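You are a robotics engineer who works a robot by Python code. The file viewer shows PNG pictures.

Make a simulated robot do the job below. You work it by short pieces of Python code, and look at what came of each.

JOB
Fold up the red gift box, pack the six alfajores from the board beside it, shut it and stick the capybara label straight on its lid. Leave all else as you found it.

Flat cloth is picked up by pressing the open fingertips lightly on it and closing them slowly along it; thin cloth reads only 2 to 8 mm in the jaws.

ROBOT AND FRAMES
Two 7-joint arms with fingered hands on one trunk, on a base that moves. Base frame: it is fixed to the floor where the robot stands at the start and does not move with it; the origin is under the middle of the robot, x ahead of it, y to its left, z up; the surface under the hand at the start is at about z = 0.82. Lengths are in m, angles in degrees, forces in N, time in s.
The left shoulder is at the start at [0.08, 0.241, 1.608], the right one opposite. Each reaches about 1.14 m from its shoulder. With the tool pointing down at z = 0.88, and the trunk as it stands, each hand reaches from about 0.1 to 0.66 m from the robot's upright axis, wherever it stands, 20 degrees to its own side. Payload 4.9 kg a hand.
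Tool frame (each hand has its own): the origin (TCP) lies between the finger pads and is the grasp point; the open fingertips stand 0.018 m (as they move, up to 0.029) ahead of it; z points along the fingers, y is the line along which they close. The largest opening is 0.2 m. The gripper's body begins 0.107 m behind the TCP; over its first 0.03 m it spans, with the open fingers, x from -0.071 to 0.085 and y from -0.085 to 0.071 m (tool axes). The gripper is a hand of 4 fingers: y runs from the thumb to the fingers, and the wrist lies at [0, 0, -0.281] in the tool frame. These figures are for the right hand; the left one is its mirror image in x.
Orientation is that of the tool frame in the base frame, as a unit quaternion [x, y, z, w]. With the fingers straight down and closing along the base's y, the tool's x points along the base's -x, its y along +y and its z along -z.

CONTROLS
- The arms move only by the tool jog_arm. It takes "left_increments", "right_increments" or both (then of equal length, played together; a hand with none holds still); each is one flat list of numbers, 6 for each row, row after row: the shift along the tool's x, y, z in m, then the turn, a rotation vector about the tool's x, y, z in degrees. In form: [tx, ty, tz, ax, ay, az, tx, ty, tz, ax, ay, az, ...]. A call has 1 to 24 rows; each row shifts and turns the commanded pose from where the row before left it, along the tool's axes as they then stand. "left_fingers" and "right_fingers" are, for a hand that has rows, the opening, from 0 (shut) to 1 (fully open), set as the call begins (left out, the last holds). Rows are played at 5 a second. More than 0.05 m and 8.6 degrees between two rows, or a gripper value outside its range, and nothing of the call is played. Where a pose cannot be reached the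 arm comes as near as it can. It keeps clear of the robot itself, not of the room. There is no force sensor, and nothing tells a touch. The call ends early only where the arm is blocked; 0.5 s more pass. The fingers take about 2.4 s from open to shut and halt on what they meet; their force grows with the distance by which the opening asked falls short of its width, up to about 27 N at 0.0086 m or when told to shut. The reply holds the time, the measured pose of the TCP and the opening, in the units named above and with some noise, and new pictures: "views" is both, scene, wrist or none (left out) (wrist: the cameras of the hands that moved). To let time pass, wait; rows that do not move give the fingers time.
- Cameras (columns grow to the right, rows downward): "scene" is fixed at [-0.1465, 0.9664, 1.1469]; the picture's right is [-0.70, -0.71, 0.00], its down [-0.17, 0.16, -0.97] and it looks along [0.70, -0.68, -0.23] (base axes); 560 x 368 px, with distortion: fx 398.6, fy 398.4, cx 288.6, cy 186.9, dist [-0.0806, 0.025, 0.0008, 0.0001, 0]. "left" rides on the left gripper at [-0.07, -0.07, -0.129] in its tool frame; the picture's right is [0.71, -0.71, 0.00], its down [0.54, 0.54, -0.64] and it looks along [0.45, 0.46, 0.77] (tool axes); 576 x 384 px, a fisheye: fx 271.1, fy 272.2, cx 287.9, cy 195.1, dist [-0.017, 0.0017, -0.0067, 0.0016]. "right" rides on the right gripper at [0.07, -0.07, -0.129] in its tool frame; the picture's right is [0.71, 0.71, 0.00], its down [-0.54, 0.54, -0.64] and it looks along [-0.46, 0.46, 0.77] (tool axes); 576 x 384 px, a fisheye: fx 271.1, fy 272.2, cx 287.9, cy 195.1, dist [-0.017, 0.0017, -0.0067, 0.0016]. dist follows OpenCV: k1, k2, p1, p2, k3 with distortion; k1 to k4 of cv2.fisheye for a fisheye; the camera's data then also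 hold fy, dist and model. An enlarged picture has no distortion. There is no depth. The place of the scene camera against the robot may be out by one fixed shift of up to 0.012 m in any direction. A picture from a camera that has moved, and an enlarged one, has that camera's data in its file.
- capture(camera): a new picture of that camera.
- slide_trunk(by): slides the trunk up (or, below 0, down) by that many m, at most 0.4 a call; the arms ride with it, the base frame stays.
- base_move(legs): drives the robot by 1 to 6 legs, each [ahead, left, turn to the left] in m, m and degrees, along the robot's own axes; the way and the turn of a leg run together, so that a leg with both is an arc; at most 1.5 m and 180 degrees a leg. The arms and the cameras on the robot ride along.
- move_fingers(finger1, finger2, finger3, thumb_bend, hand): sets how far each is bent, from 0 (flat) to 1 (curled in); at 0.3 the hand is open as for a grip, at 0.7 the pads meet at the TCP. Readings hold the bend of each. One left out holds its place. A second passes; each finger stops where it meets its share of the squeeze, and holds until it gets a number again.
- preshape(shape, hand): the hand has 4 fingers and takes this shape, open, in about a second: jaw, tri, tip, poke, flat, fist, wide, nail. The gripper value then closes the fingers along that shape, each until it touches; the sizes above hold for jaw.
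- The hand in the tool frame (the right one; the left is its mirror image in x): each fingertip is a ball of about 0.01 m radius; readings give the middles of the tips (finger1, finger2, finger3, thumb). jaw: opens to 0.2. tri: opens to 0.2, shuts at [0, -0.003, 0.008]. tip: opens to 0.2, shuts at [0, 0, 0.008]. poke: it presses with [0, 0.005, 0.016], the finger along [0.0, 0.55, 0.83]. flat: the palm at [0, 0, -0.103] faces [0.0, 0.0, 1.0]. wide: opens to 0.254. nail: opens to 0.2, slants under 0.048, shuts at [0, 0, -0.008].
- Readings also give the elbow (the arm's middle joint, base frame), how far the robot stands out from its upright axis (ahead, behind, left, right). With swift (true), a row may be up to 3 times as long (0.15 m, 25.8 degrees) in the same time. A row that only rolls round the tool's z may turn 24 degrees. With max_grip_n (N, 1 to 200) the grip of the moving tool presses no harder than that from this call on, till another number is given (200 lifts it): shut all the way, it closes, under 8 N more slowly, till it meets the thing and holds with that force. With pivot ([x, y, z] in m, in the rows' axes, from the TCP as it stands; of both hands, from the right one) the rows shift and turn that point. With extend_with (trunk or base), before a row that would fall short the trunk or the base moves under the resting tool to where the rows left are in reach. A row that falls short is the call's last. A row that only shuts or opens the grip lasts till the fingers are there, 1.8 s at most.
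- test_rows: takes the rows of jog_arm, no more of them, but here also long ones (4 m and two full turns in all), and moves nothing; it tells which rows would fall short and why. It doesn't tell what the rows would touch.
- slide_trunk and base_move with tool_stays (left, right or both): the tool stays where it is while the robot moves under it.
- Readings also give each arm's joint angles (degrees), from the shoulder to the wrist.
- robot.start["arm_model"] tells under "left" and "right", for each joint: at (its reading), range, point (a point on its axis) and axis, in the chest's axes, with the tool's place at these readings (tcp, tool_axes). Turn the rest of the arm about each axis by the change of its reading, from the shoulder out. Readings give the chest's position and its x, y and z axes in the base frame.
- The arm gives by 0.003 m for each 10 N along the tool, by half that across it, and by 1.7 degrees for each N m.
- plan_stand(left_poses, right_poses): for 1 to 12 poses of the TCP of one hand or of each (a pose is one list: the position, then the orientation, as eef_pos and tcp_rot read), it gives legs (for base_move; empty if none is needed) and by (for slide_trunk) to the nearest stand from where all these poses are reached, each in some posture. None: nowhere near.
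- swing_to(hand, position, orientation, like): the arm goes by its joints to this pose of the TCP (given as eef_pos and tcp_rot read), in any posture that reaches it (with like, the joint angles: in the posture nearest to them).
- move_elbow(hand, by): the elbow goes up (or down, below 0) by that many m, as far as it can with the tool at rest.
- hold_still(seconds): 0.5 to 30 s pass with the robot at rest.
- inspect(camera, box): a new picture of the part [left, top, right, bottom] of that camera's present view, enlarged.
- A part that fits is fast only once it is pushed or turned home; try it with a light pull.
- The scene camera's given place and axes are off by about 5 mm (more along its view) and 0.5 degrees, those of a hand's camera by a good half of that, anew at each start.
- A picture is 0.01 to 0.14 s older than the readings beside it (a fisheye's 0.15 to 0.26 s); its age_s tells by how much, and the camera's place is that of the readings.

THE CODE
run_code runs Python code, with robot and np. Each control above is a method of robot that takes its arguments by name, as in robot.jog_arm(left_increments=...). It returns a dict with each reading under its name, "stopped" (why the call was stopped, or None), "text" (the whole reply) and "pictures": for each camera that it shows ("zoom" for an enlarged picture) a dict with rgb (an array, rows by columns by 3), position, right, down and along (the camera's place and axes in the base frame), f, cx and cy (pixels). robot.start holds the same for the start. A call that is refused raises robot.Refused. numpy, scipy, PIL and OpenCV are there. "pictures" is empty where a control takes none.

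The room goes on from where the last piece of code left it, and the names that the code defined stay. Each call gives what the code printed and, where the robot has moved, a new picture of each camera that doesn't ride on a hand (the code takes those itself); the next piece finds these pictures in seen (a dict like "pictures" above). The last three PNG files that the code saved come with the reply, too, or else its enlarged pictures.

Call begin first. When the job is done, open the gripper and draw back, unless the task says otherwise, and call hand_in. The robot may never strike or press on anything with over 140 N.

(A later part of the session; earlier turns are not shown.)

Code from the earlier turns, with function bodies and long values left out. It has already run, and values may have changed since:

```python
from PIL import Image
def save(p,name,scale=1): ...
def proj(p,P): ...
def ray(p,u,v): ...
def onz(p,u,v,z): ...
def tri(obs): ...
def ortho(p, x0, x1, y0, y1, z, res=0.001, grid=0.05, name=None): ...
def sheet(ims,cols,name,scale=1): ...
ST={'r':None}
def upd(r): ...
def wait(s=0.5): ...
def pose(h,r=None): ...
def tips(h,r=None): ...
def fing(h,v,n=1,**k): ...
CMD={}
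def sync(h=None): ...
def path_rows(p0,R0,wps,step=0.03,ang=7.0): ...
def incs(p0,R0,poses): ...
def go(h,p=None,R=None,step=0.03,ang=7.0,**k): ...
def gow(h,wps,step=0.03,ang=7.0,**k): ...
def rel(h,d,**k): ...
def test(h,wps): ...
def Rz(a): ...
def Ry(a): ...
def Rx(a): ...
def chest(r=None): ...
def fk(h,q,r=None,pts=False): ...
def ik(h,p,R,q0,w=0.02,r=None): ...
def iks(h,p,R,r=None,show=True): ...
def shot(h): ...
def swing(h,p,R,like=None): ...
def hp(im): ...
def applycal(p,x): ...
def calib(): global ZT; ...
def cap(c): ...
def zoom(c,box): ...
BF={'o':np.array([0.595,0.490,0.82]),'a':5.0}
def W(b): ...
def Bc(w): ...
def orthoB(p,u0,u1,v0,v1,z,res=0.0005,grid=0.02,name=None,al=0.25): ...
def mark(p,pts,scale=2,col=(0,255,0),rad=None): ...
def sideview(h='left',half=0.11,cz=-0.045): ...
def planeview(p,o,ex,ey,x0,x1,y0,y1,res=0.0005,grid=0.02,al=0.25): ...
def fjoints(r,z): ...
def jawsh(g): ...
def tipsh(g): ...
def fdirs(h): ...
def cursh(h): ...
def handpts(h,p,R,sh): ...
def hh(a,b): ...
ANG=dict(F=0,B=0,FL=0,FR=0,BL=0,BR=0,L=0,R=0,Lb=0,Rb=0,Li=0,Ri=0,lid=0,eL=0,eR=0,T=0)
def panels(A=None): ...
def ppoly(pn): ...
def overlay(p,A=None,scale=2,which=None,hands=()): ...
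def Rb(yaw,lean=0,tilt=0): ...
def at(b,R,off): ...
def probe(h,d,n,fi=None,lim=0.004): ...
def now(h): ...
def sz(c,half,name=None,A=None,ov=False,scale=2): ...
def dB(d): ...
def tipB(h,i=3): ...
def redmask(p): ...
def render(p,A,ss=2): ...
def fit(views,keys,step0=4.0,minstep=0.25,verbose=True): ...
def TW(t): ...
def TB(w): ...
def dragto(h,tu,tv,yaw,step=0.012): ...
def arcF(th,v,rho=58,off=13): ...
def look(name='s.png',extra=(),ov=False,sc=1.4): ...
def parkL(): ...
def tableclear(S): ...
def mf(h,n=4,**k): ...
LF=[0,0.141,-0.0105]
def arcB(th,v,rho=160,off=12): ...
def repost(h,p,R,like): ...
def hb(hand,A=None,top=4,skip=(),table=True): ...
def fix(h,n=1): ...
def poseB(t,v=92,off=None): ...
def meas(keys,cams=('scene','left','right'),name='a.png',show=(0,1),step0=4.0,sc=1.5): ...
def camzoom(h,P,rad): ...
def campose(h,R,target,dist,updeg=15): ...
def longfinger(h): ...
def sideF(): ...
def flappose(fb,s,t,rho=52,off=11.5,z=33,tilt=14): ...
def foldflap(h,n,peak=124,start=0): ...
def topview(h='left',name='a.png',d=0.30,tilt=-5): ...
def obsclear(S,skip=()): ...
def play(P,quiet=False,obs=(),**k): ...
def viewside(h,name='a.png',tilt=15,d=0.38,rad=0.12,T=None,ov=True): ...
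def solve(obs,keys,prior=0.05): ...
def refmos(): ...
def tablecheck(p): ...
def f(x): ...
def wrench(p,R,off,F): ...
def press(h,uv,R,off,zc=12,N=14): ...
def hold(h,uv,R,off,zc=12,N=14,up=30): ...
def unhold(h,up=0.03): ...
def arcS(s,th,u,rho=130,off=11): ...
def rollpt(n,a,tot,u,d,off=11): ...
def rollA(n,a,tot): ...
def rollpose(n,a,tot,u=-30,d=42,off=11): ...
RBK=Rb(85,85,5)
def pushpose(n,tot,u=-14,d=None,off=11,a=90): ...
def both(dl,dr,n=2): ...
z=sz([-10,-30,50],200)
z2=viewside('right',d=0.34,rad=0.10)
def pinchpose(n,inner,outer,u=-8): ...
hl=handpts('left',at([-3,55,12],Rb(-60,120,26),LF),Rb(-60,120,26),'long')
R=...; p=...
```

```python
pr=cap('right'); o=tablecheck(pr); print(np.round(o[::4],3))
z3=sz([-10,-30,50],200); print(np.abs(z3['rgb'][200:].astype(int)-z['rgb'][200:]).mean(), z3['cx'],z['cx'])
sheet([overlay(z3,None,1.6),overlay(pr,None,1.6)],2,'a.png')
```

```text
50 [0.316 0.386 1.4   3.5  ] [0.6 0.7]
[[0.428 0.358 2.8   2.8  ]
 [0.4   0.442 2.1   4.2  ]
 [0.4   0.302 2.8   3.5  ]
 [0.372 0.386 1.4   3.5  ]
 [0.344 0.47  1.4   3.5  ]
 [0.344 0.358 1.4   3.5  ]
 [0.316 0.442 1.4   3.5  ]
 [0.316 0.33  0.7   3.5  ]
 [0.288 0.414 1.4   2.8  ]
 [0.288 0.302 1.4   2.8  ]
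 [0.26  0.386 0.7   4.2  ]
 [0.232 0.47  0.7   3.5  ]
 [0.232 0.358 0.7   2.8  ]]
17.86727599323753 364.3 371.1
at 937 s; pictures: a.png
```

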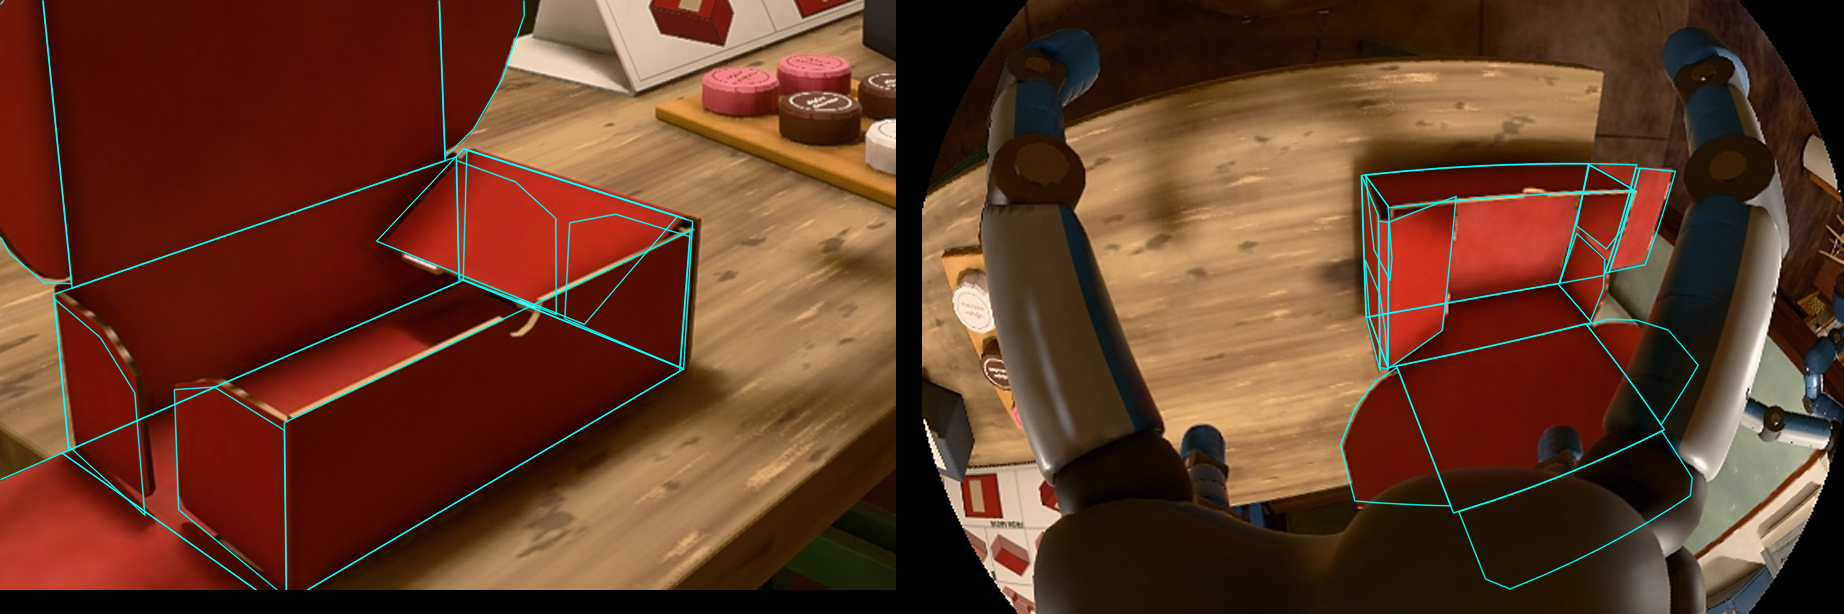

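```python
import inspect as _i
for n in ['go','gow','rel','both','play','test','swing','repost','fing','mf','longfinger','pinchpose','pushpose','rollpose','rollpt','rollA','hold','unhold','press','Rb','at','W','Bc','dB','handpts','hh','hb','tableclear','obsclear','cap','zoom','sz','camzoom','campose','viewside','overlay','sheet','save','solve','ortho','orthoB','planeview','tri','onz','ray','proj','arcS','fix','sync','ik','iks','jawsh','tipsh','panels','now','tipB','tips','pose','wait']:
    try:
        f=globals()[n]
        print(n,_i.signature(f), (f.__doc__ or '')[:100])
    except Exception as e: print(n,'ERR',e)
print(ANG,BF)
print(pose('left'),pose('right'))
```

```text
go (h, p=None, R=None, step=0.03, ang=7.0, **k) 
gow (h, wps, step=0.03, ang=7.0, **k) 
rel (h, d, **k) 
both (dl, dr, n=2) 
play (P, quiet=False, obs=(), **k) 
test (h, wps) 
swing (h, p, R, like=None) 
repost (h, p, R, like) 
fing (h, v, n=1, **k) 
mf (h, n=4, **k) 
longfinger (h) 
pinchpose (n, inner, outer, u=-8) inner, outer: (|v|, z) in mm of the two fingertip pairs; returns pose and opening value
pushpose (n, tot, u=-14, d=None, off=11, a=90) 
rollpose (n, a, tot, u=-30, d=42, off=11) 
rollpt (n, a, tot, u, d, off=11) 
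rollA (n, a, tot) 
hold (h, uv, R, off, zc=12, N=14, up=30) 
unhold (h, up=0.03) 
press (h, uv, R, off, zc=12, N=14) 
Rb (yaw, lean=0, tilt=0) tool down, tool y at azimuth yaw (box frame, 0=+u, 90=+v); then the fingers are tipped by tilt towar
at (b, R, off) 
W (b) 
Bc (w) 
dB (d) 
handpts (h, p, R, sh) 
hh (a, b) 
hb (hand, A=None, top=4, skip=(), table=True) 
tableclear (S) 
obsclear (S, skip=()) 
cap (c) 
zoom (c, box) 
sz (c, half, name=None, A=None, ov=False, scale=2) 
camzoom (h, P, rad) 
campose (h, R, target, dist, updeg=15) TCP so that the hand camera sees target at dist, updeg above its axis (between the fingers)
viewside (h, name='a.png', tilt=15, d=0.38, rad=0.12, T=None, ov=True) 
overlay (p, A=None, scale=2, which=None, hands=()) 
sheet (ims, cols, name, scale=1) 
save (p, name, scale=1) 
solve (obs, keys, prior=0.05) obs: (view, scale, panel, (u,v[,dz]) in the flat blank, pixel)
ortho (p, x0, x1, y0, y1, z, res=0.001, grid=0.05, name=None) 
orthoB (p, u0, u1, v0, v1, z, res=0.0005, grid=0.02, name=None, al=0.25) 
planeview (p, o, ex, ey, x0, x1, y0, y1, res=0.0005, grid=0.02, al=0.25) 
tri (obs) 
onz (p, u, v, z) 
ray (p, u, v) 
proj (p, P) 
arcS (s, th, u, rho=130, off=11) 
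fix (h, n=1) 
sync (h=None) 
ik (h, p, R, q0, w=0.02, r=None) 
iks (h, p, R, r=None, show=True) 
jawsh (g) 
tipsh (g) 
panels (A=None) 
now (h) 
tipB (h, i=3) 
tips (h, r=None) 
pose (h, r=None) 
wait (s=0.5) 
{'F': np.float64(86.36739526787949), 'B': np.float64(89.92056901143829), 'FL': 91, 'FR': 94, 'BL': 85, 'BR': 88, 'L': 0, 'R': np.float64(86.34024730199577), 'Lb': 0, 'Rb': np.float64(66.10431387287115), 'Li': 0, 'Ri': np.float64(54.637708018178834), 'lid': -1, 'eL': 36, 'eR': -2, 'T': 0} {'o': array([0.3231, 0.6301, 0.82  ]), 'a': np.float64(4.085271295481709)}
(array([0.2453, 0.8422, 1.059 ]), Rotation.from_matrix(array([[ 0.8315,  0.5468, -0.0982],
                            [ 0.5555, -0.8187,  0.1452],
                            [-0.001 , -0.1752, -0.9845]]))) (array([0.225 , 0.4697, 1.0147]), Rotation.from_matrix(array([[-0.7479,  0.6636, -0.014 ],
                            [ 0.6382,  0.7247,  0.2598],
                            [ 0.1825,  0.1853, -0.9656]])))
at 937 s; pictures: none, as the robot has not moved
```

```python
ps=cap('scene'); pr=cap('right'); pl=cap('left')
save(ps,'s.png',2); save(pr,'r.png',2); save(pl,'l.png',2)
```

```text
at 937 s; pictures: s.png, r.png, l.png
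```

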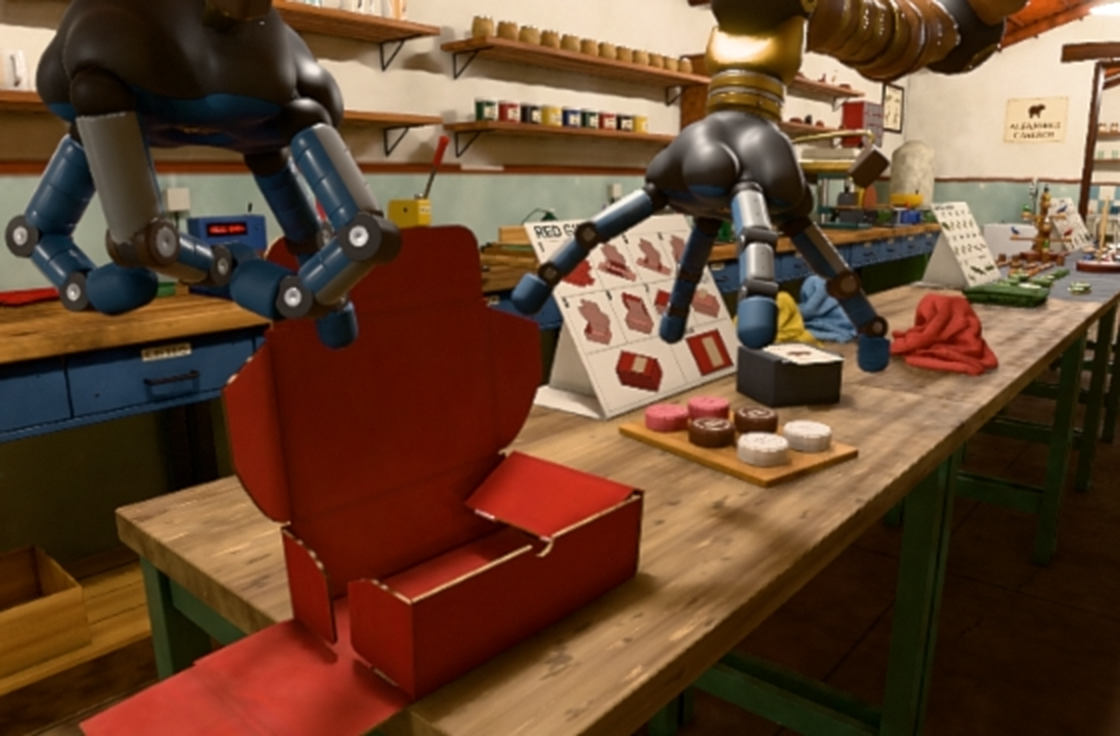

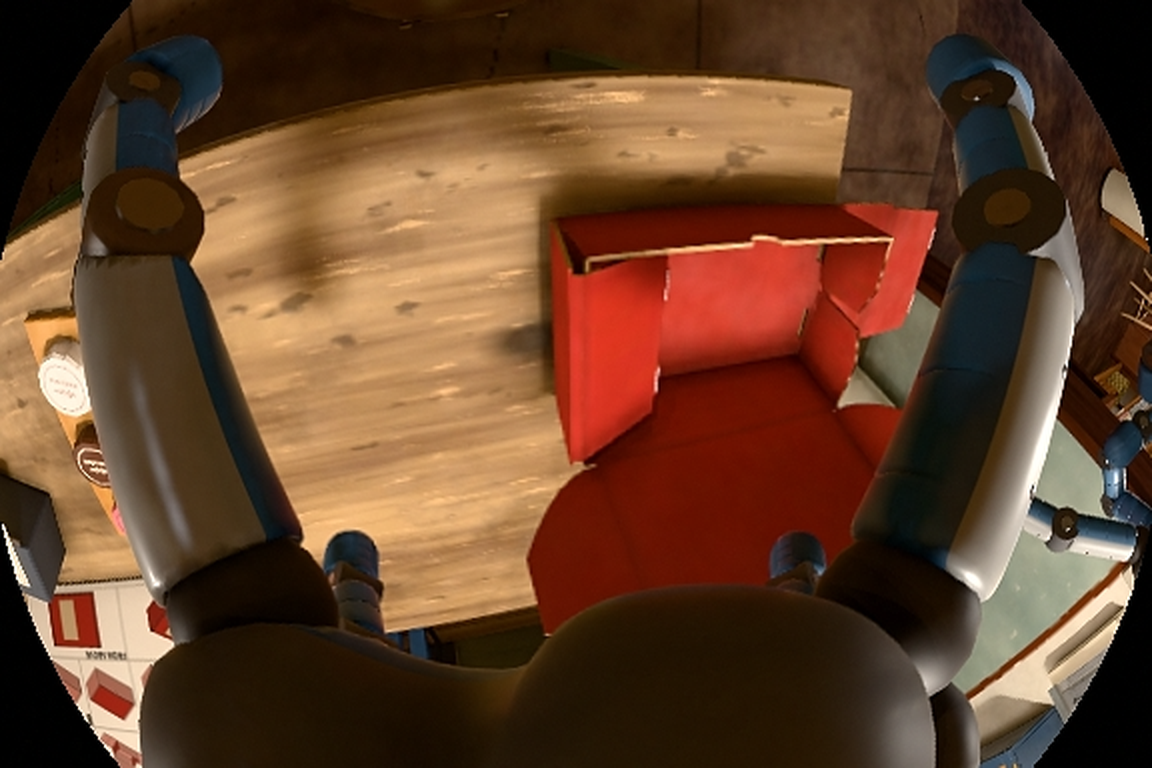

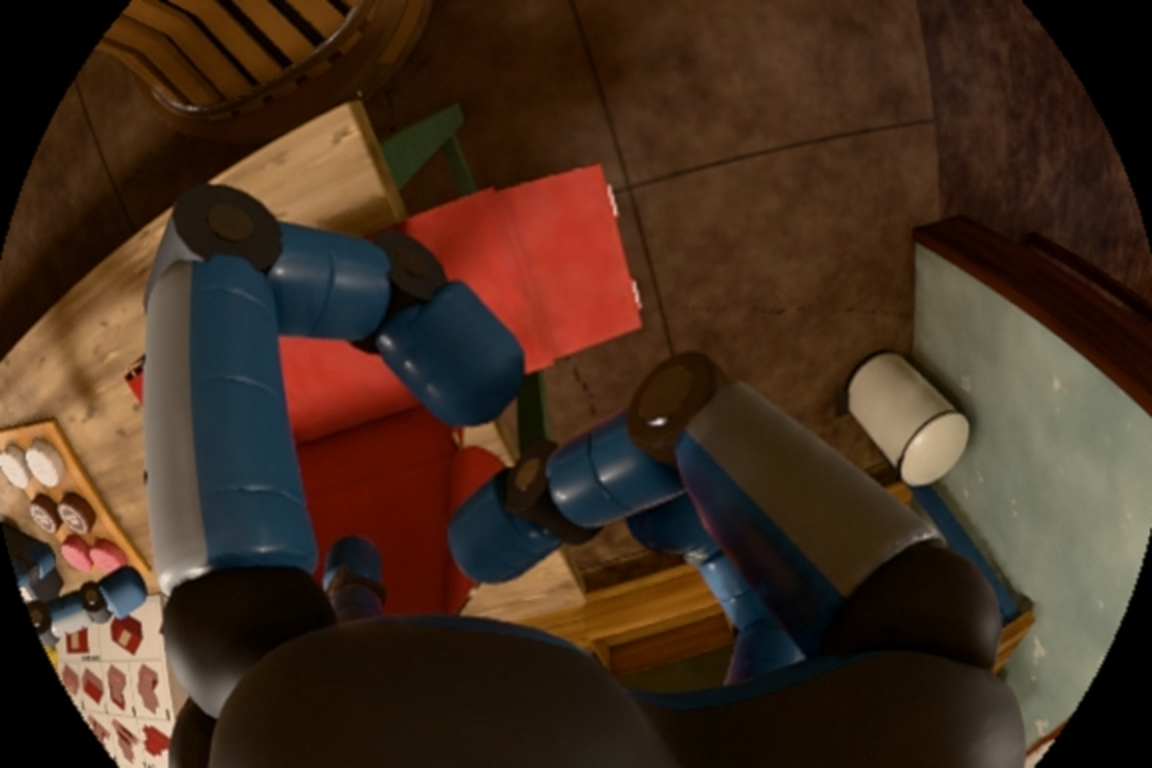

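```python
BF['o']=np.array([0.324,0.632,0.82])
WP=[((66,130),(140,130)),((66,100),(140,100)),((62,66),(134,66)),((68,41),(129,50)),((81,22),(128,38)),((97,15),(127,28)),((99,15),(127,28))]
for i,o in WP:
    p,R,g=pinchpose('R',i,o)
    H=handpts('right',p,R,jawsh(g))
    print(i,o,'g %.3f'%g,'tilt %.1f'%np.degrees(np.arccos(-R.as_matrix()[2,2])),hb(H,top=5),hh(H,now('left')))
print(test('right',[pinchpose('R',i,o)[:2] for i,o in WP]))
print(ST['r']['right_joints'] if 'right_joints' in ST['r'] else ST['r'].keys())
```

```text
(66, 130) (140, 130) g 0.423 tilt 0.0 [(-10, 'lid', 'f2p'), (0, 'T', 'f2p'), (9, 'eR', 'f3p'), (73, 'eL', 'f2d'), (79, 'B', 'f2d')] (114, 'f2p', 'f2t')
(66, 100) (140, 100) g 0.423 tilt 0.0 [(-11, 'lid', 'f2p'), (2, 'eR', 'f3p'), (13, 'T', 'palm'), (58, 'B', 'f2d'), (67, 'F', 'f1m')] (114, 'palm', 'f2d')
(62, 66) (134, 66) g 0.409 tilt 0.0 [(-10, 'lid', 'f2p'), (-2, 'eR', 'f3p'), (14, 'T', 'palm'), (33, 'B', 'f2m'), (40, 'F', 'f1m')] (112, 'palm', 'f2d')
(68, 41) (129, 50) g 0.336 tilt 8.4 [(-9, 'lid', 'f2m'), (-2, 'eR', 'f3m'), (-1, 'B', 'f2m'), (8, 'F', 'f1m'), (17, 'table', '')] (99, 'palm', 'f2t')
(81, 22) (128, 38) g 0.251 tilt 18.8 [(-11, 'F', 'f1m'), (-10, 'B', 'f2m'), (-10, 'table', ''), (-1, 'floor', 'f2d'), (0, 'eR', 'f3m')] (56, 'wrist', 'f2d')
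(97, 15) (127, 28) g 0.131 tilt 23.4 [(-11, 'floor', 'f1t'), (-10, 'table', ''), (-6, 'F', 'f1d'), (4, 'Ri', 'f2m'), (9, 'B', 'f2d')] (36, 'wrist', 'f2d')
(99, 15) (127, 28) g 0.118 tilt 24.9 [(-11, 'floor', 'f1t'), (-10, 'table', ''), (-2, 'F', 'f1d'), (2, 'Ri', 'f2m'), (11, 'B', 'f2m')] (30, 'wrist', 'f2d')
every row is in reach
right fingertips at the last pose, as now bent (base frame): [[0.22, 0.607, 0.816], [0.415, 0.621, 0.817], [0.427, 0.444, 0.899], [0.233, 0.433, 0.901]]
dict_keys(['stopped', 'text', 'time', 'left_eef_pos', 'left_tcp_rot', 'left_finger_gap', 'left_shape', 'left_bend', 'left_fingertips', 'left_joint angles', 'left_elbow', 'right_eef_pos', 'right_tcp_rot', 'right_finger_gap', 'right_shape', 'right_bend', 'right_fingertips', 'right_joint angles', 'right_elbow', 'trunk travel left (down, up)', 'robot x, y, heading', 'stands out', 'chest position', 'chest axes', 'pictures'])
at 937 s; pictures: scene
```

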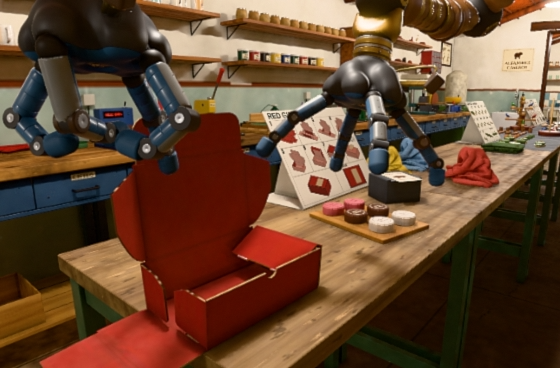

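```python
print(jawsh(0.4)); print(fjoints(0.05,0.008))
for i,o in WP:
    p,R,g=pinchpose('R',i,o)
    H=handpts('right',p,R,jawsh(g*0.2))
    print(i,o,'g %.3f'%g,'tilt %.1f'%np.degrees(np.arccos(-R.as_matrix()[2,2])),hb(H,top=5),hh(H,now('left')))
```

```text
[(0.21000000000000002, 0.008), (0.21000000000000002, 0.008), (0.21000000000000002, 0.008), (0.21000000000000002, 0.008)]
[[ 0.057  -0.107 ]
 [ 0.0785 -0.05  ]
 [ 0.062  -0.014 ]
 [ 0.05    0.008 ]]
(66, 130) (140, 130) g 0.423 tilt 0.0 [(13, 'T', 'palm'), (17, 'lid', 'f2m'), (19, 'eR', 'f3m'), (46, 'Rb', 'f3t'), (46, 'Ri', 'f3t')] (118, 'palm', 'f2d')
(66, 100) (140, 100) g 0.423 tilt 0.0 [(13, 'T', 'palm'), (16, 'lid', 'f2m'), (18, 'eR', 'f3m'), (20, 'R', 'f4t'), (20, 'Rb', 'f3t')] (114, 'palm', 'f2d')
(62, 66) (134, 66) g 0.409 tilt 0.0 [(2, 'R', 'f4d'), (2, 'Rb', 'f4d'), (2, 'Ri', 'f2t'), (7, 'BR', 'f3t'), (11, 'FR', 'f4t')] (112, 'palm', 'f2d')
(68, 41) (129, 50) g 0.336 tilt 8.4 [(-11, 'Ri', 'f1d'), (-3, 'R', 'f4d'), (1, 'Rb', 'f3d'), (2, 'BR', 'f3d'), (6, 'FR', 'f4d')] (99, 'palm', 'f2t')
(81, 22) (128, 38) g 0.251 tilt 18.8 [(-10, 'Ri', 'f2m'), (-4, 'R', 'f4d'), (0, 'BR', 'f3d'), (0, 'Rb', 'f4m'), (4, 'FR', 'f4d')] (56, 'wrist', 'f2d')
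(97, 15) (127, 28) g 0.131 tilt 23.4 [(-12, 'Ri', 'f1m'), (-5, 'R', 'f3d'), (-2, 'BR', 'f3d'), (-1, 'Rb', 'f3m'), (0, 'FR', 'f1t')] (36, 'wrist', 'f2d')
(99, 15) (127, 28) g 0.118 tilt 24.9 [(-10, 'Ri', 'f2m'), (-7, 'R', 'f3m'), (-7, 'Rb', 'f4m'), (-3, 'BR', 'f3d'), (-2, 'FR', 'f1t')] (30, 'wrist', 'f2d')
at 937 s; pictures: none, as the robot has not moved
```

```python
p,R,g=pinchpose('R',(66,170),(140,170),u=-25)
upd(robot.preshape(shape='jaw',hand='right')); wait(1); fing('right',g,3); wait(1)
print(tips('right'),ST['r']['right_fingertips'])
sync()
go('right',p,R)
p,R,g=pinchpose('R',(66,100),(140,100)); go('right',p,R); fix('right')
print(np.round(Bc(tips('right'))*1000,1))
pr=cap('right'); Image.fromarray(overlay(pr,None,2)).save('r.png')
sz([0,-70,60],130,'s.png',ov=False)
```

```text
[[0.1857 0.5046 1.0166]
 [0.2596 0.5092 1.0162]
 [0.2636 0.4381 0.9974]
 [0.1903 0.4341 0.9976]] [[0.052, -0.0005, 0.0078], [-0.0004, 0.0519, 0.0083], [-0.0522, -0.0005, 0.008], [0.0001, -0.052, 0.0077]]
right at [0.3051 0.5258 1.0001] err mm [-1.3 -1.7  2.1] deg 0.4
right at [0.3234 0.5289 0.9303] err mm [0.  0.2 2.3] deg 0.3
right fixed [-1.3 -0.1 -0.2] deg 0.3
[[ -46.5  -66.7   99.8]
 [  27.6  -66.5   99.6]
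 [  27.5 -140.1  100. ]
 [ -45.9 -139.8  100. ]]
at 945 s; pictures: scene, r.png, s.png
```

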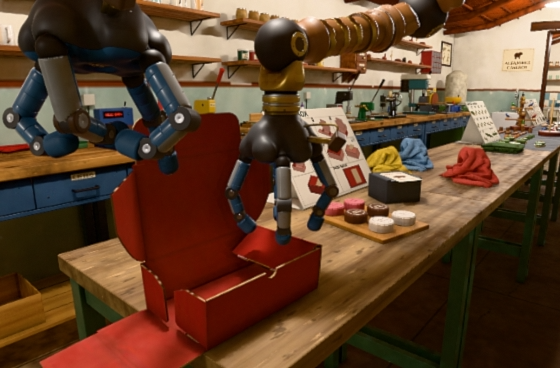

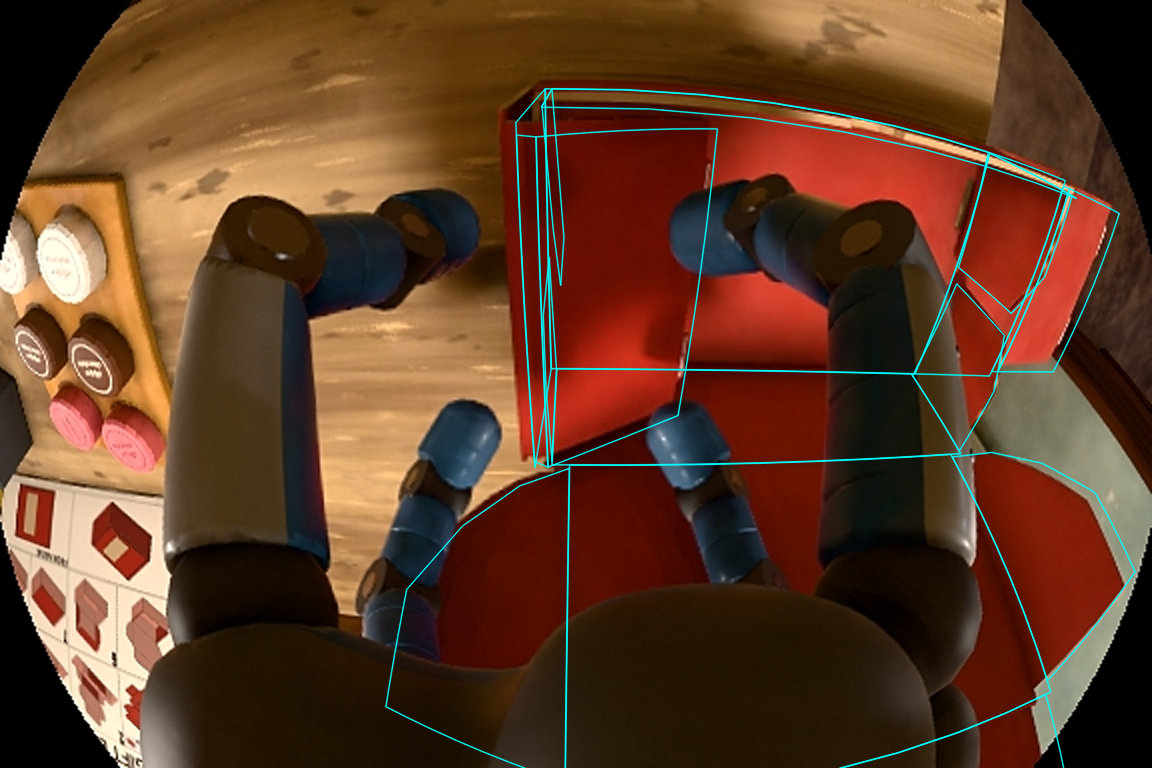

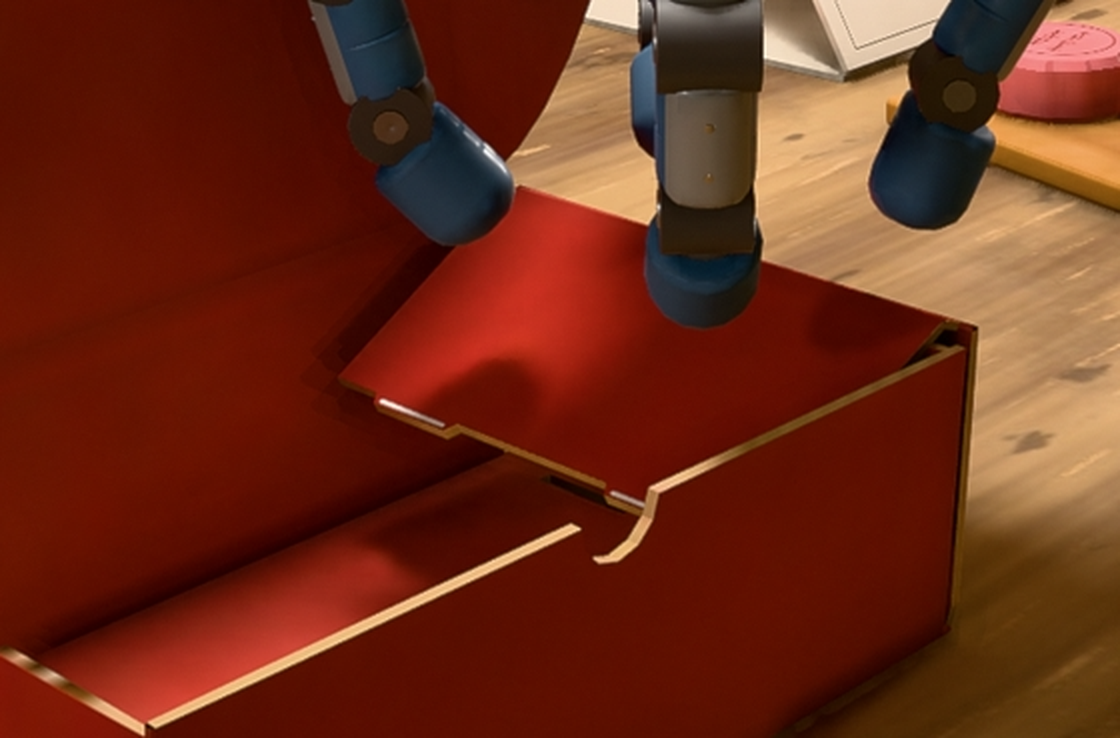

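```python
BF['o']=np.array([0.3225,0.6285,0.82])
def pstep(h,n,i,o,u=-5,**k):
    p,R,g=pinchpose(n,i,o,u)
    go(h,p,R,step=0.005,ang=2.0,allow='all',touch=True,quiet=True,**{h+'_fingers':float(max(g,0))},**k)
    wait(.5); print(i,o,'g %.3f'%g,np.round(Bc(tips(h))*1000,1).tolist())
pstep('right','R',(63,80),(137,80))
pstep('right','R',(62,66),(135,66))
pstep('right','R',(64,53),(133,57))
pstep('right','R',(68,42),(131,50))
pr=cap('right'); Image.fromarray(overlay(pr,None,2)).save('r.png')
sz([0,-70,60],130,'s.png',ov=False)
```

```text
(63, 80) (137, 80) g 0.423 [[-42.6, -65.4, 78.3], [31.5, -65.1, 78.1], [31.4, -138.8, 78.5], [-42.0, -138.5, 78.5]]
(62, 66) (135, 66) g 0.416 [[-41.5, -63.9, 62.2], [32.0, -63.2, 62.9], [31.3, -136.6, 63.5], [-40.7, -135.3, 63.8]]
(64, 53) (133, 57) g 0.389 [[-39.8, -64.4, 51.7], [29.6, -64.8, 51.1], [29.0, -134.1, 55.3], [-39.5, -133.8, 55.1]]
(68, 42) (131, 50) g 0.349 [[-40.0, -68.0, 38.8], [27.2, -69.7, 40.2], [26.9, -133.1, 47.7], [-36.3, -132.8, 47.8]]
at 952 s; pictures: scene, r.png, s.png
```

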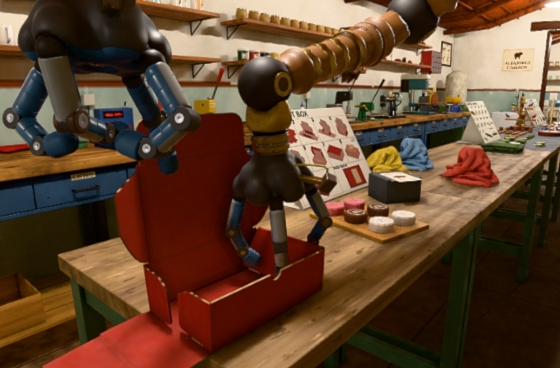

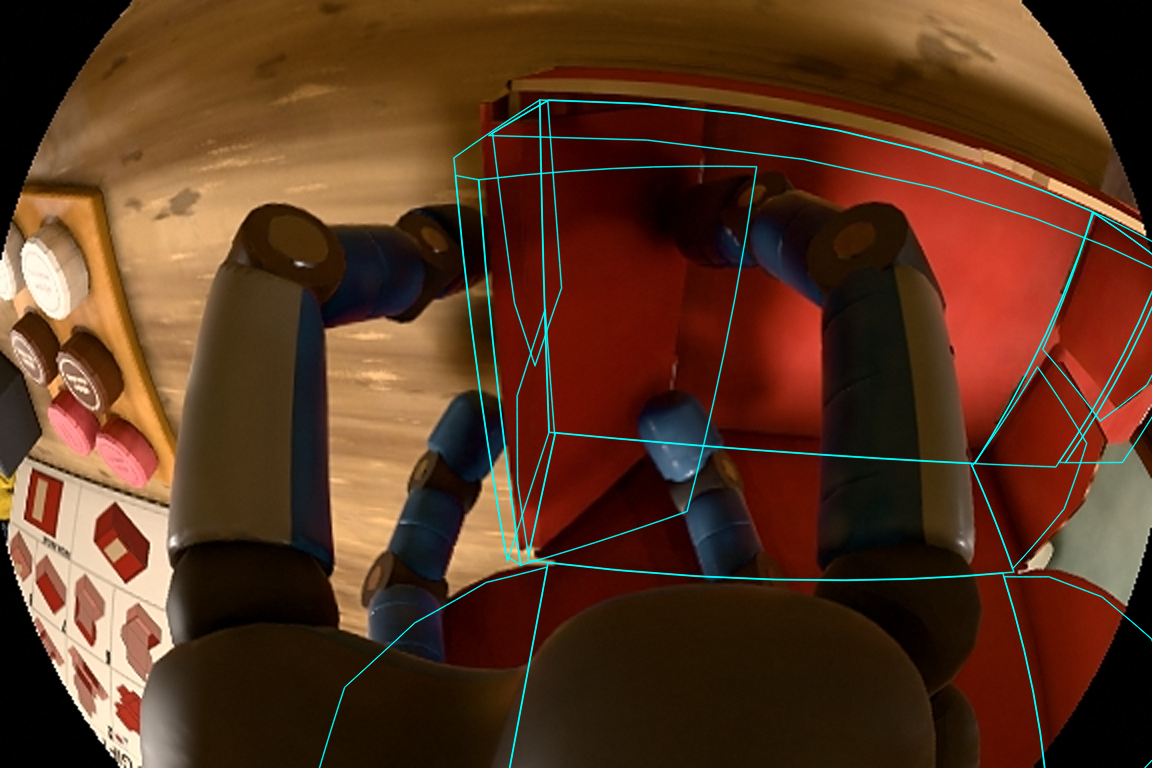

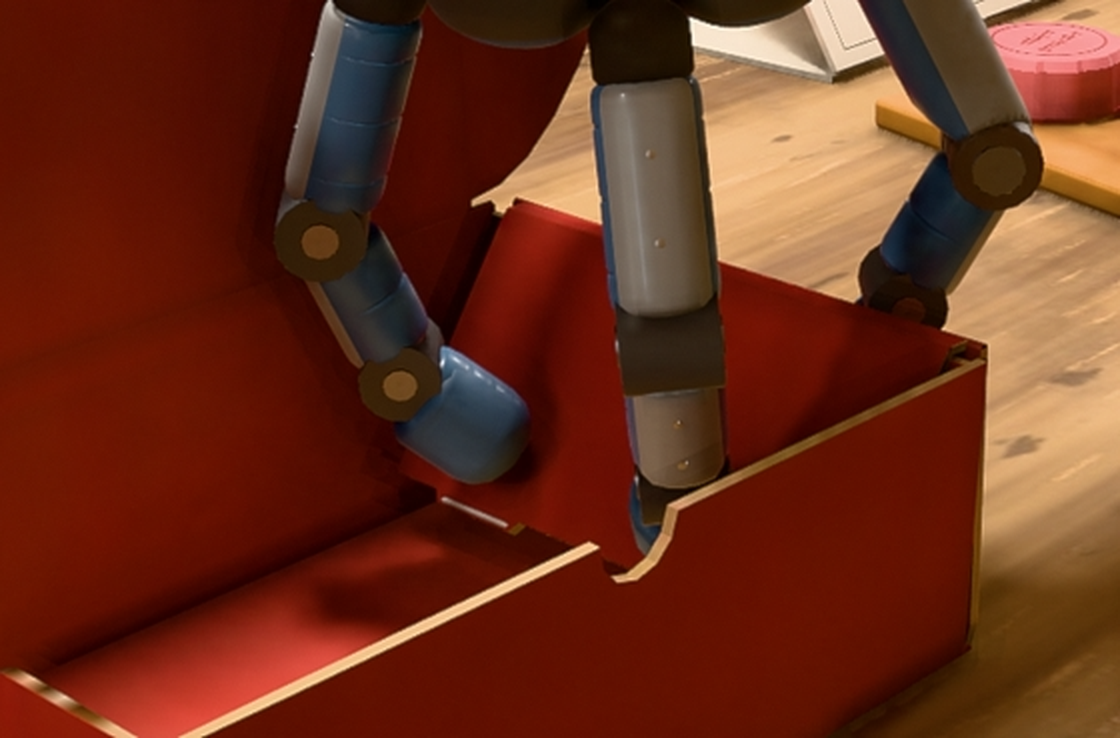

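```python
pstep('right','R',(73,33),(130,44),u=-9)
pstep('right','R',(80,25),(128,38),u=-10)
pr=cap('right'); Image.fromarray(overlay(pr,None,2,which=['none'])).save('r.png')
sz([0,-70,60],130,'s.png',ov=False)
print(ST['r']['right_fingertips'],ST['r']['right_bend'])
```

```text
(73, 33) (130, 44) g 0.310 [[-41.5, -71.6, 29.9], [19.5, -72.5, 30.2], [19.4, -131.3, 40.6], [-39.1, -130.5, 40.6]]
(80, 25) (128, 38) g 0.252 [[-34.7, -86.0, 26.1], [11.5, -84.3, 26.3], [6.9, -121.3, 36.1], [-32.0, -124.8, 37.1]]
[[0.0299, -0.0033, 0.0056], [-0.0016, 0.0305, 0.0051], [-0.0255, 0.0002, 0.0049], [-0.0006, -0.0299, 0.0047]] [0.63, 0.62, 0.65, 0.6]
at 955 s; pictures: scene, r.png, s.png
```

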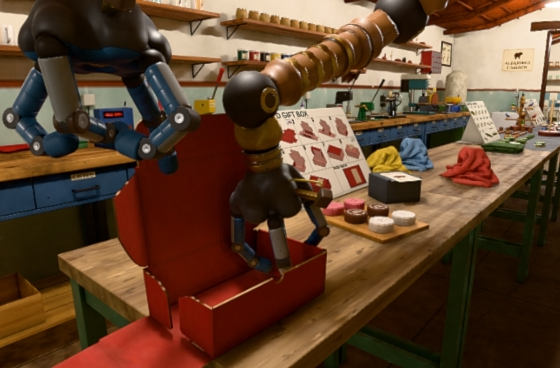

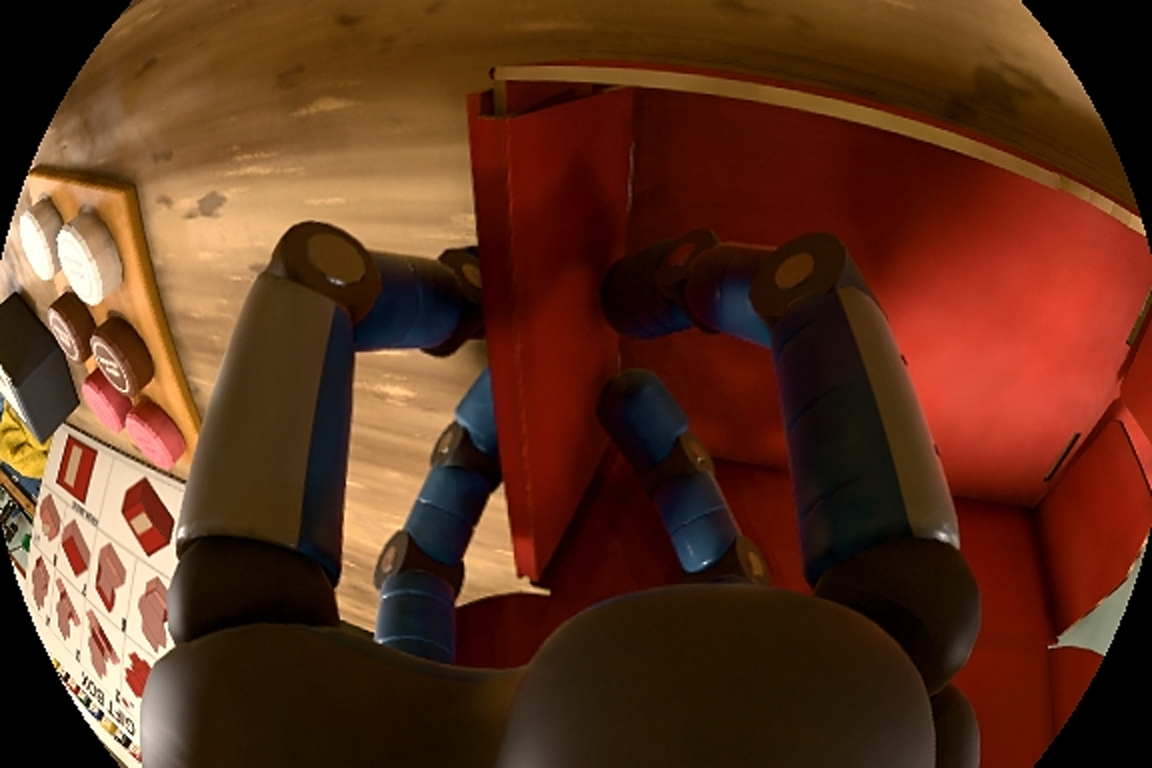

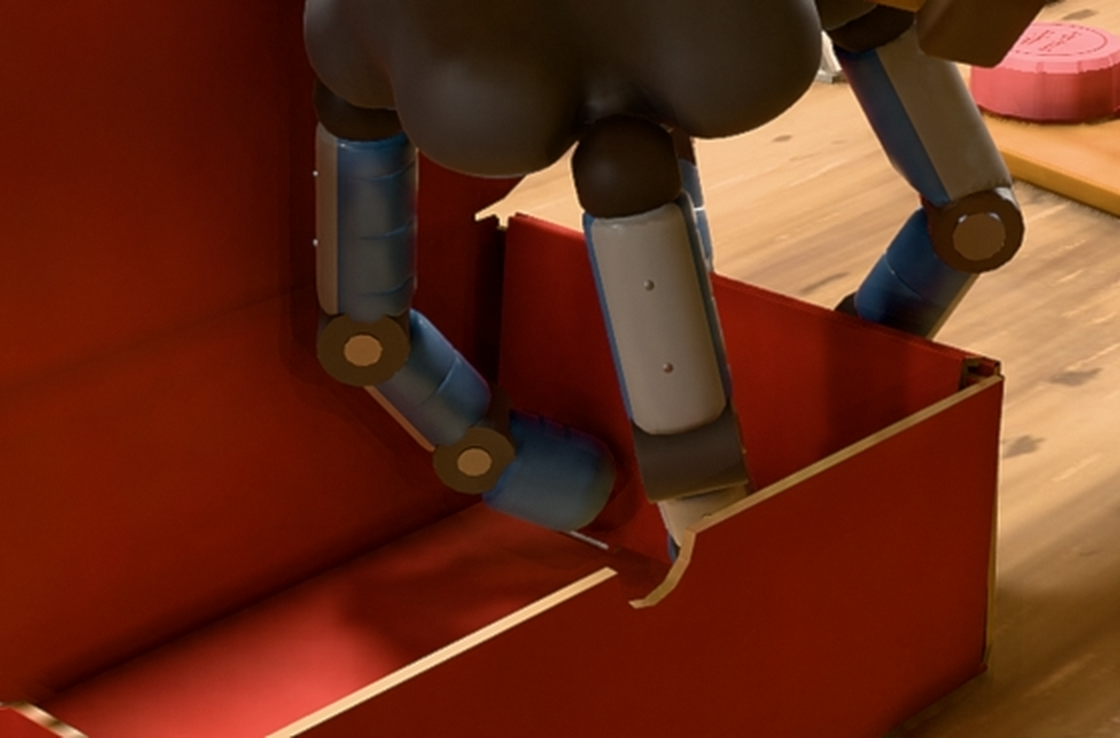

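```python
p,R,g=pinchpose('R',(84,22),(122,37),u=-13)
go('right',p,R,step=0.003,ang=1.5,allow='all',touch=True,quiet=True)
fing('right',0.12,3); wait(1)
print(np.round(Bc(tips('right'))*1000,1).tolist(),ST['r']['right_fingertips'],ST['r']['right_bend'],ST['r']['right_finger_gap'])
pr=cap('right'); Image.fromarray(overlay(pr,None,2,which=['none'])).save('r.png')
sz([0,-70,60],130,'s.png',ov=False)
```

```text
[[-22.3, -88.1, 29.6], [-5.9, -89.8, 29.2], [-3.6, -114.8, 36.4], [-26.8, -115.3, 36.3]] [[0.0155, 0.0034, 0.0001], [0.0028, 0.014, 0.0011], [-0.0171, -0.0027, 0.0031], [-0.001, -0.0194, 0.0034]] [0.71, 0.71, 0.69, 0.64] 0.0353
at 959 s; pictures: scene, r.png, s.png
```

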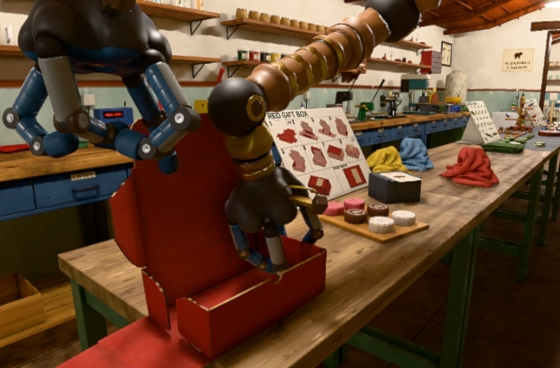

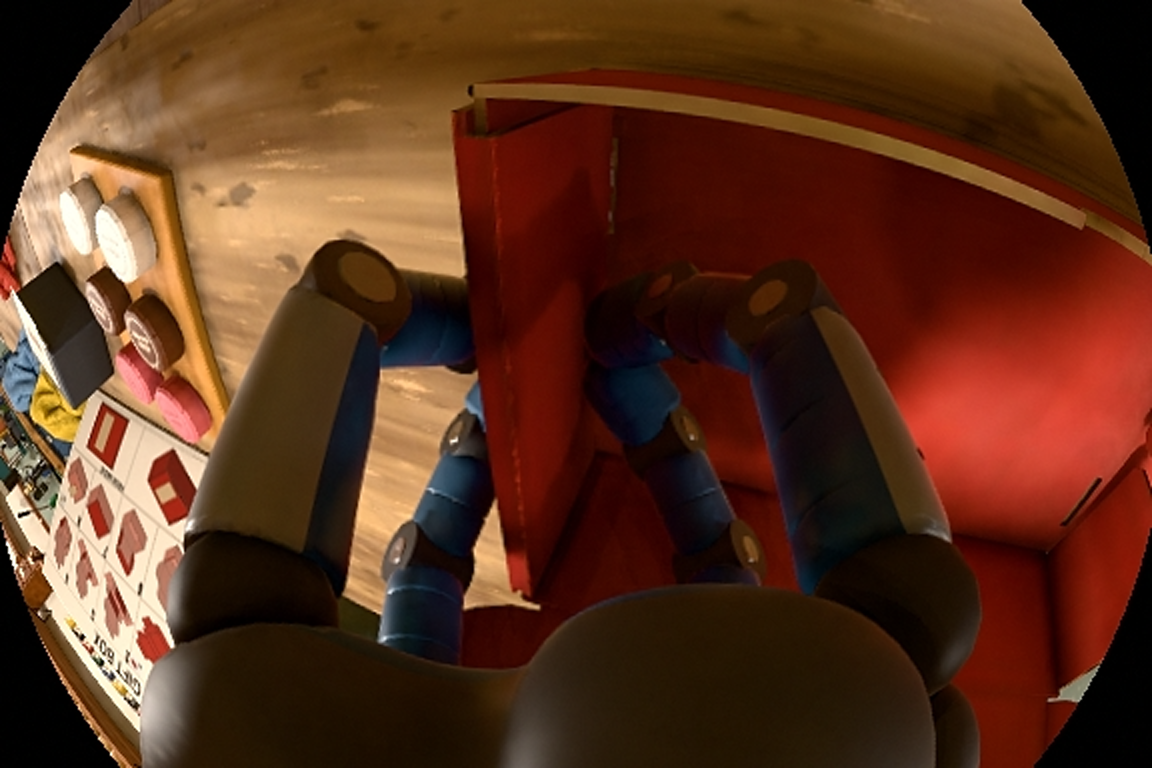

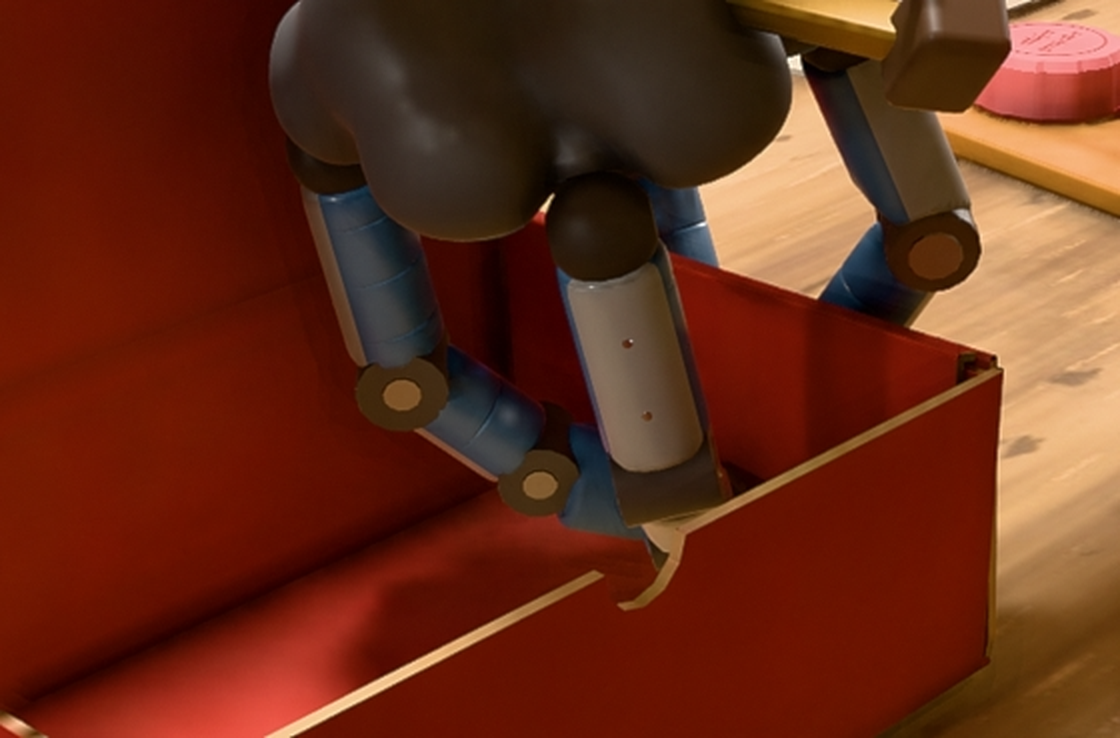

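```python
z=zoom('right',[270,25,360,135]); a=z['rgb'].astype(float); a=np.clip((a/255)**0.6*255*1.2,0,255).astype(np.uint8); Image.fromarray(a).resize((a.shape[1]*2,a.shape[0]*2)).save('z.png')
```

```text
at 959 s; pictures: z.png
```

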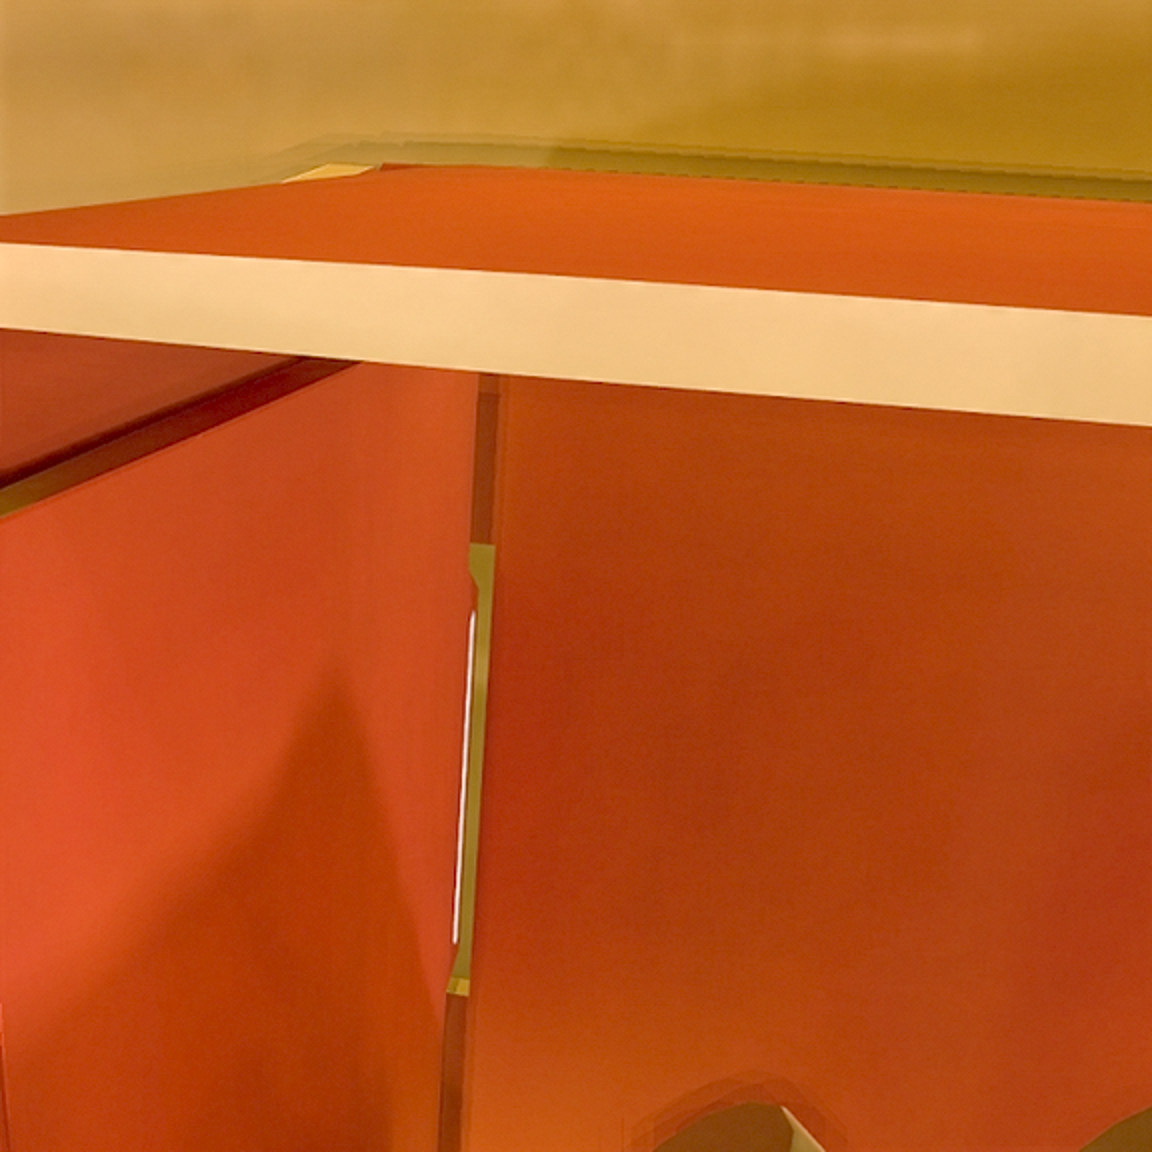

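```python
fing('right',0.27,4); wait(1)
print(np.round(Bc(tips('right'))*1000,1).tolist())
pr=cap('right'); Image.fromarray(overlay(pr,None,2,which=['none'])).save('r.png')
def bright(z,name,s=2,g=0.6):
    a=z['rgb'].astype(float); a=np.clip((a/255)**g*255*1.15,0,255).astype(np.uint8); Image.fromarray(a).resize((int(a.shape[1]*s),int(a.shape[0]*s)),Image.LANCZOS).save(name)
bright(zoom('right',[220,25,420,305]),'z.png')
```

```text
[[-38.2, -79.6, 16.9], [11.8, -79.5, 17.7], [10.9, -127.5, 36.5], [-38.6, -127.9, 35.9]]
at 962 s; pictures: scene, r.png, z.png
```

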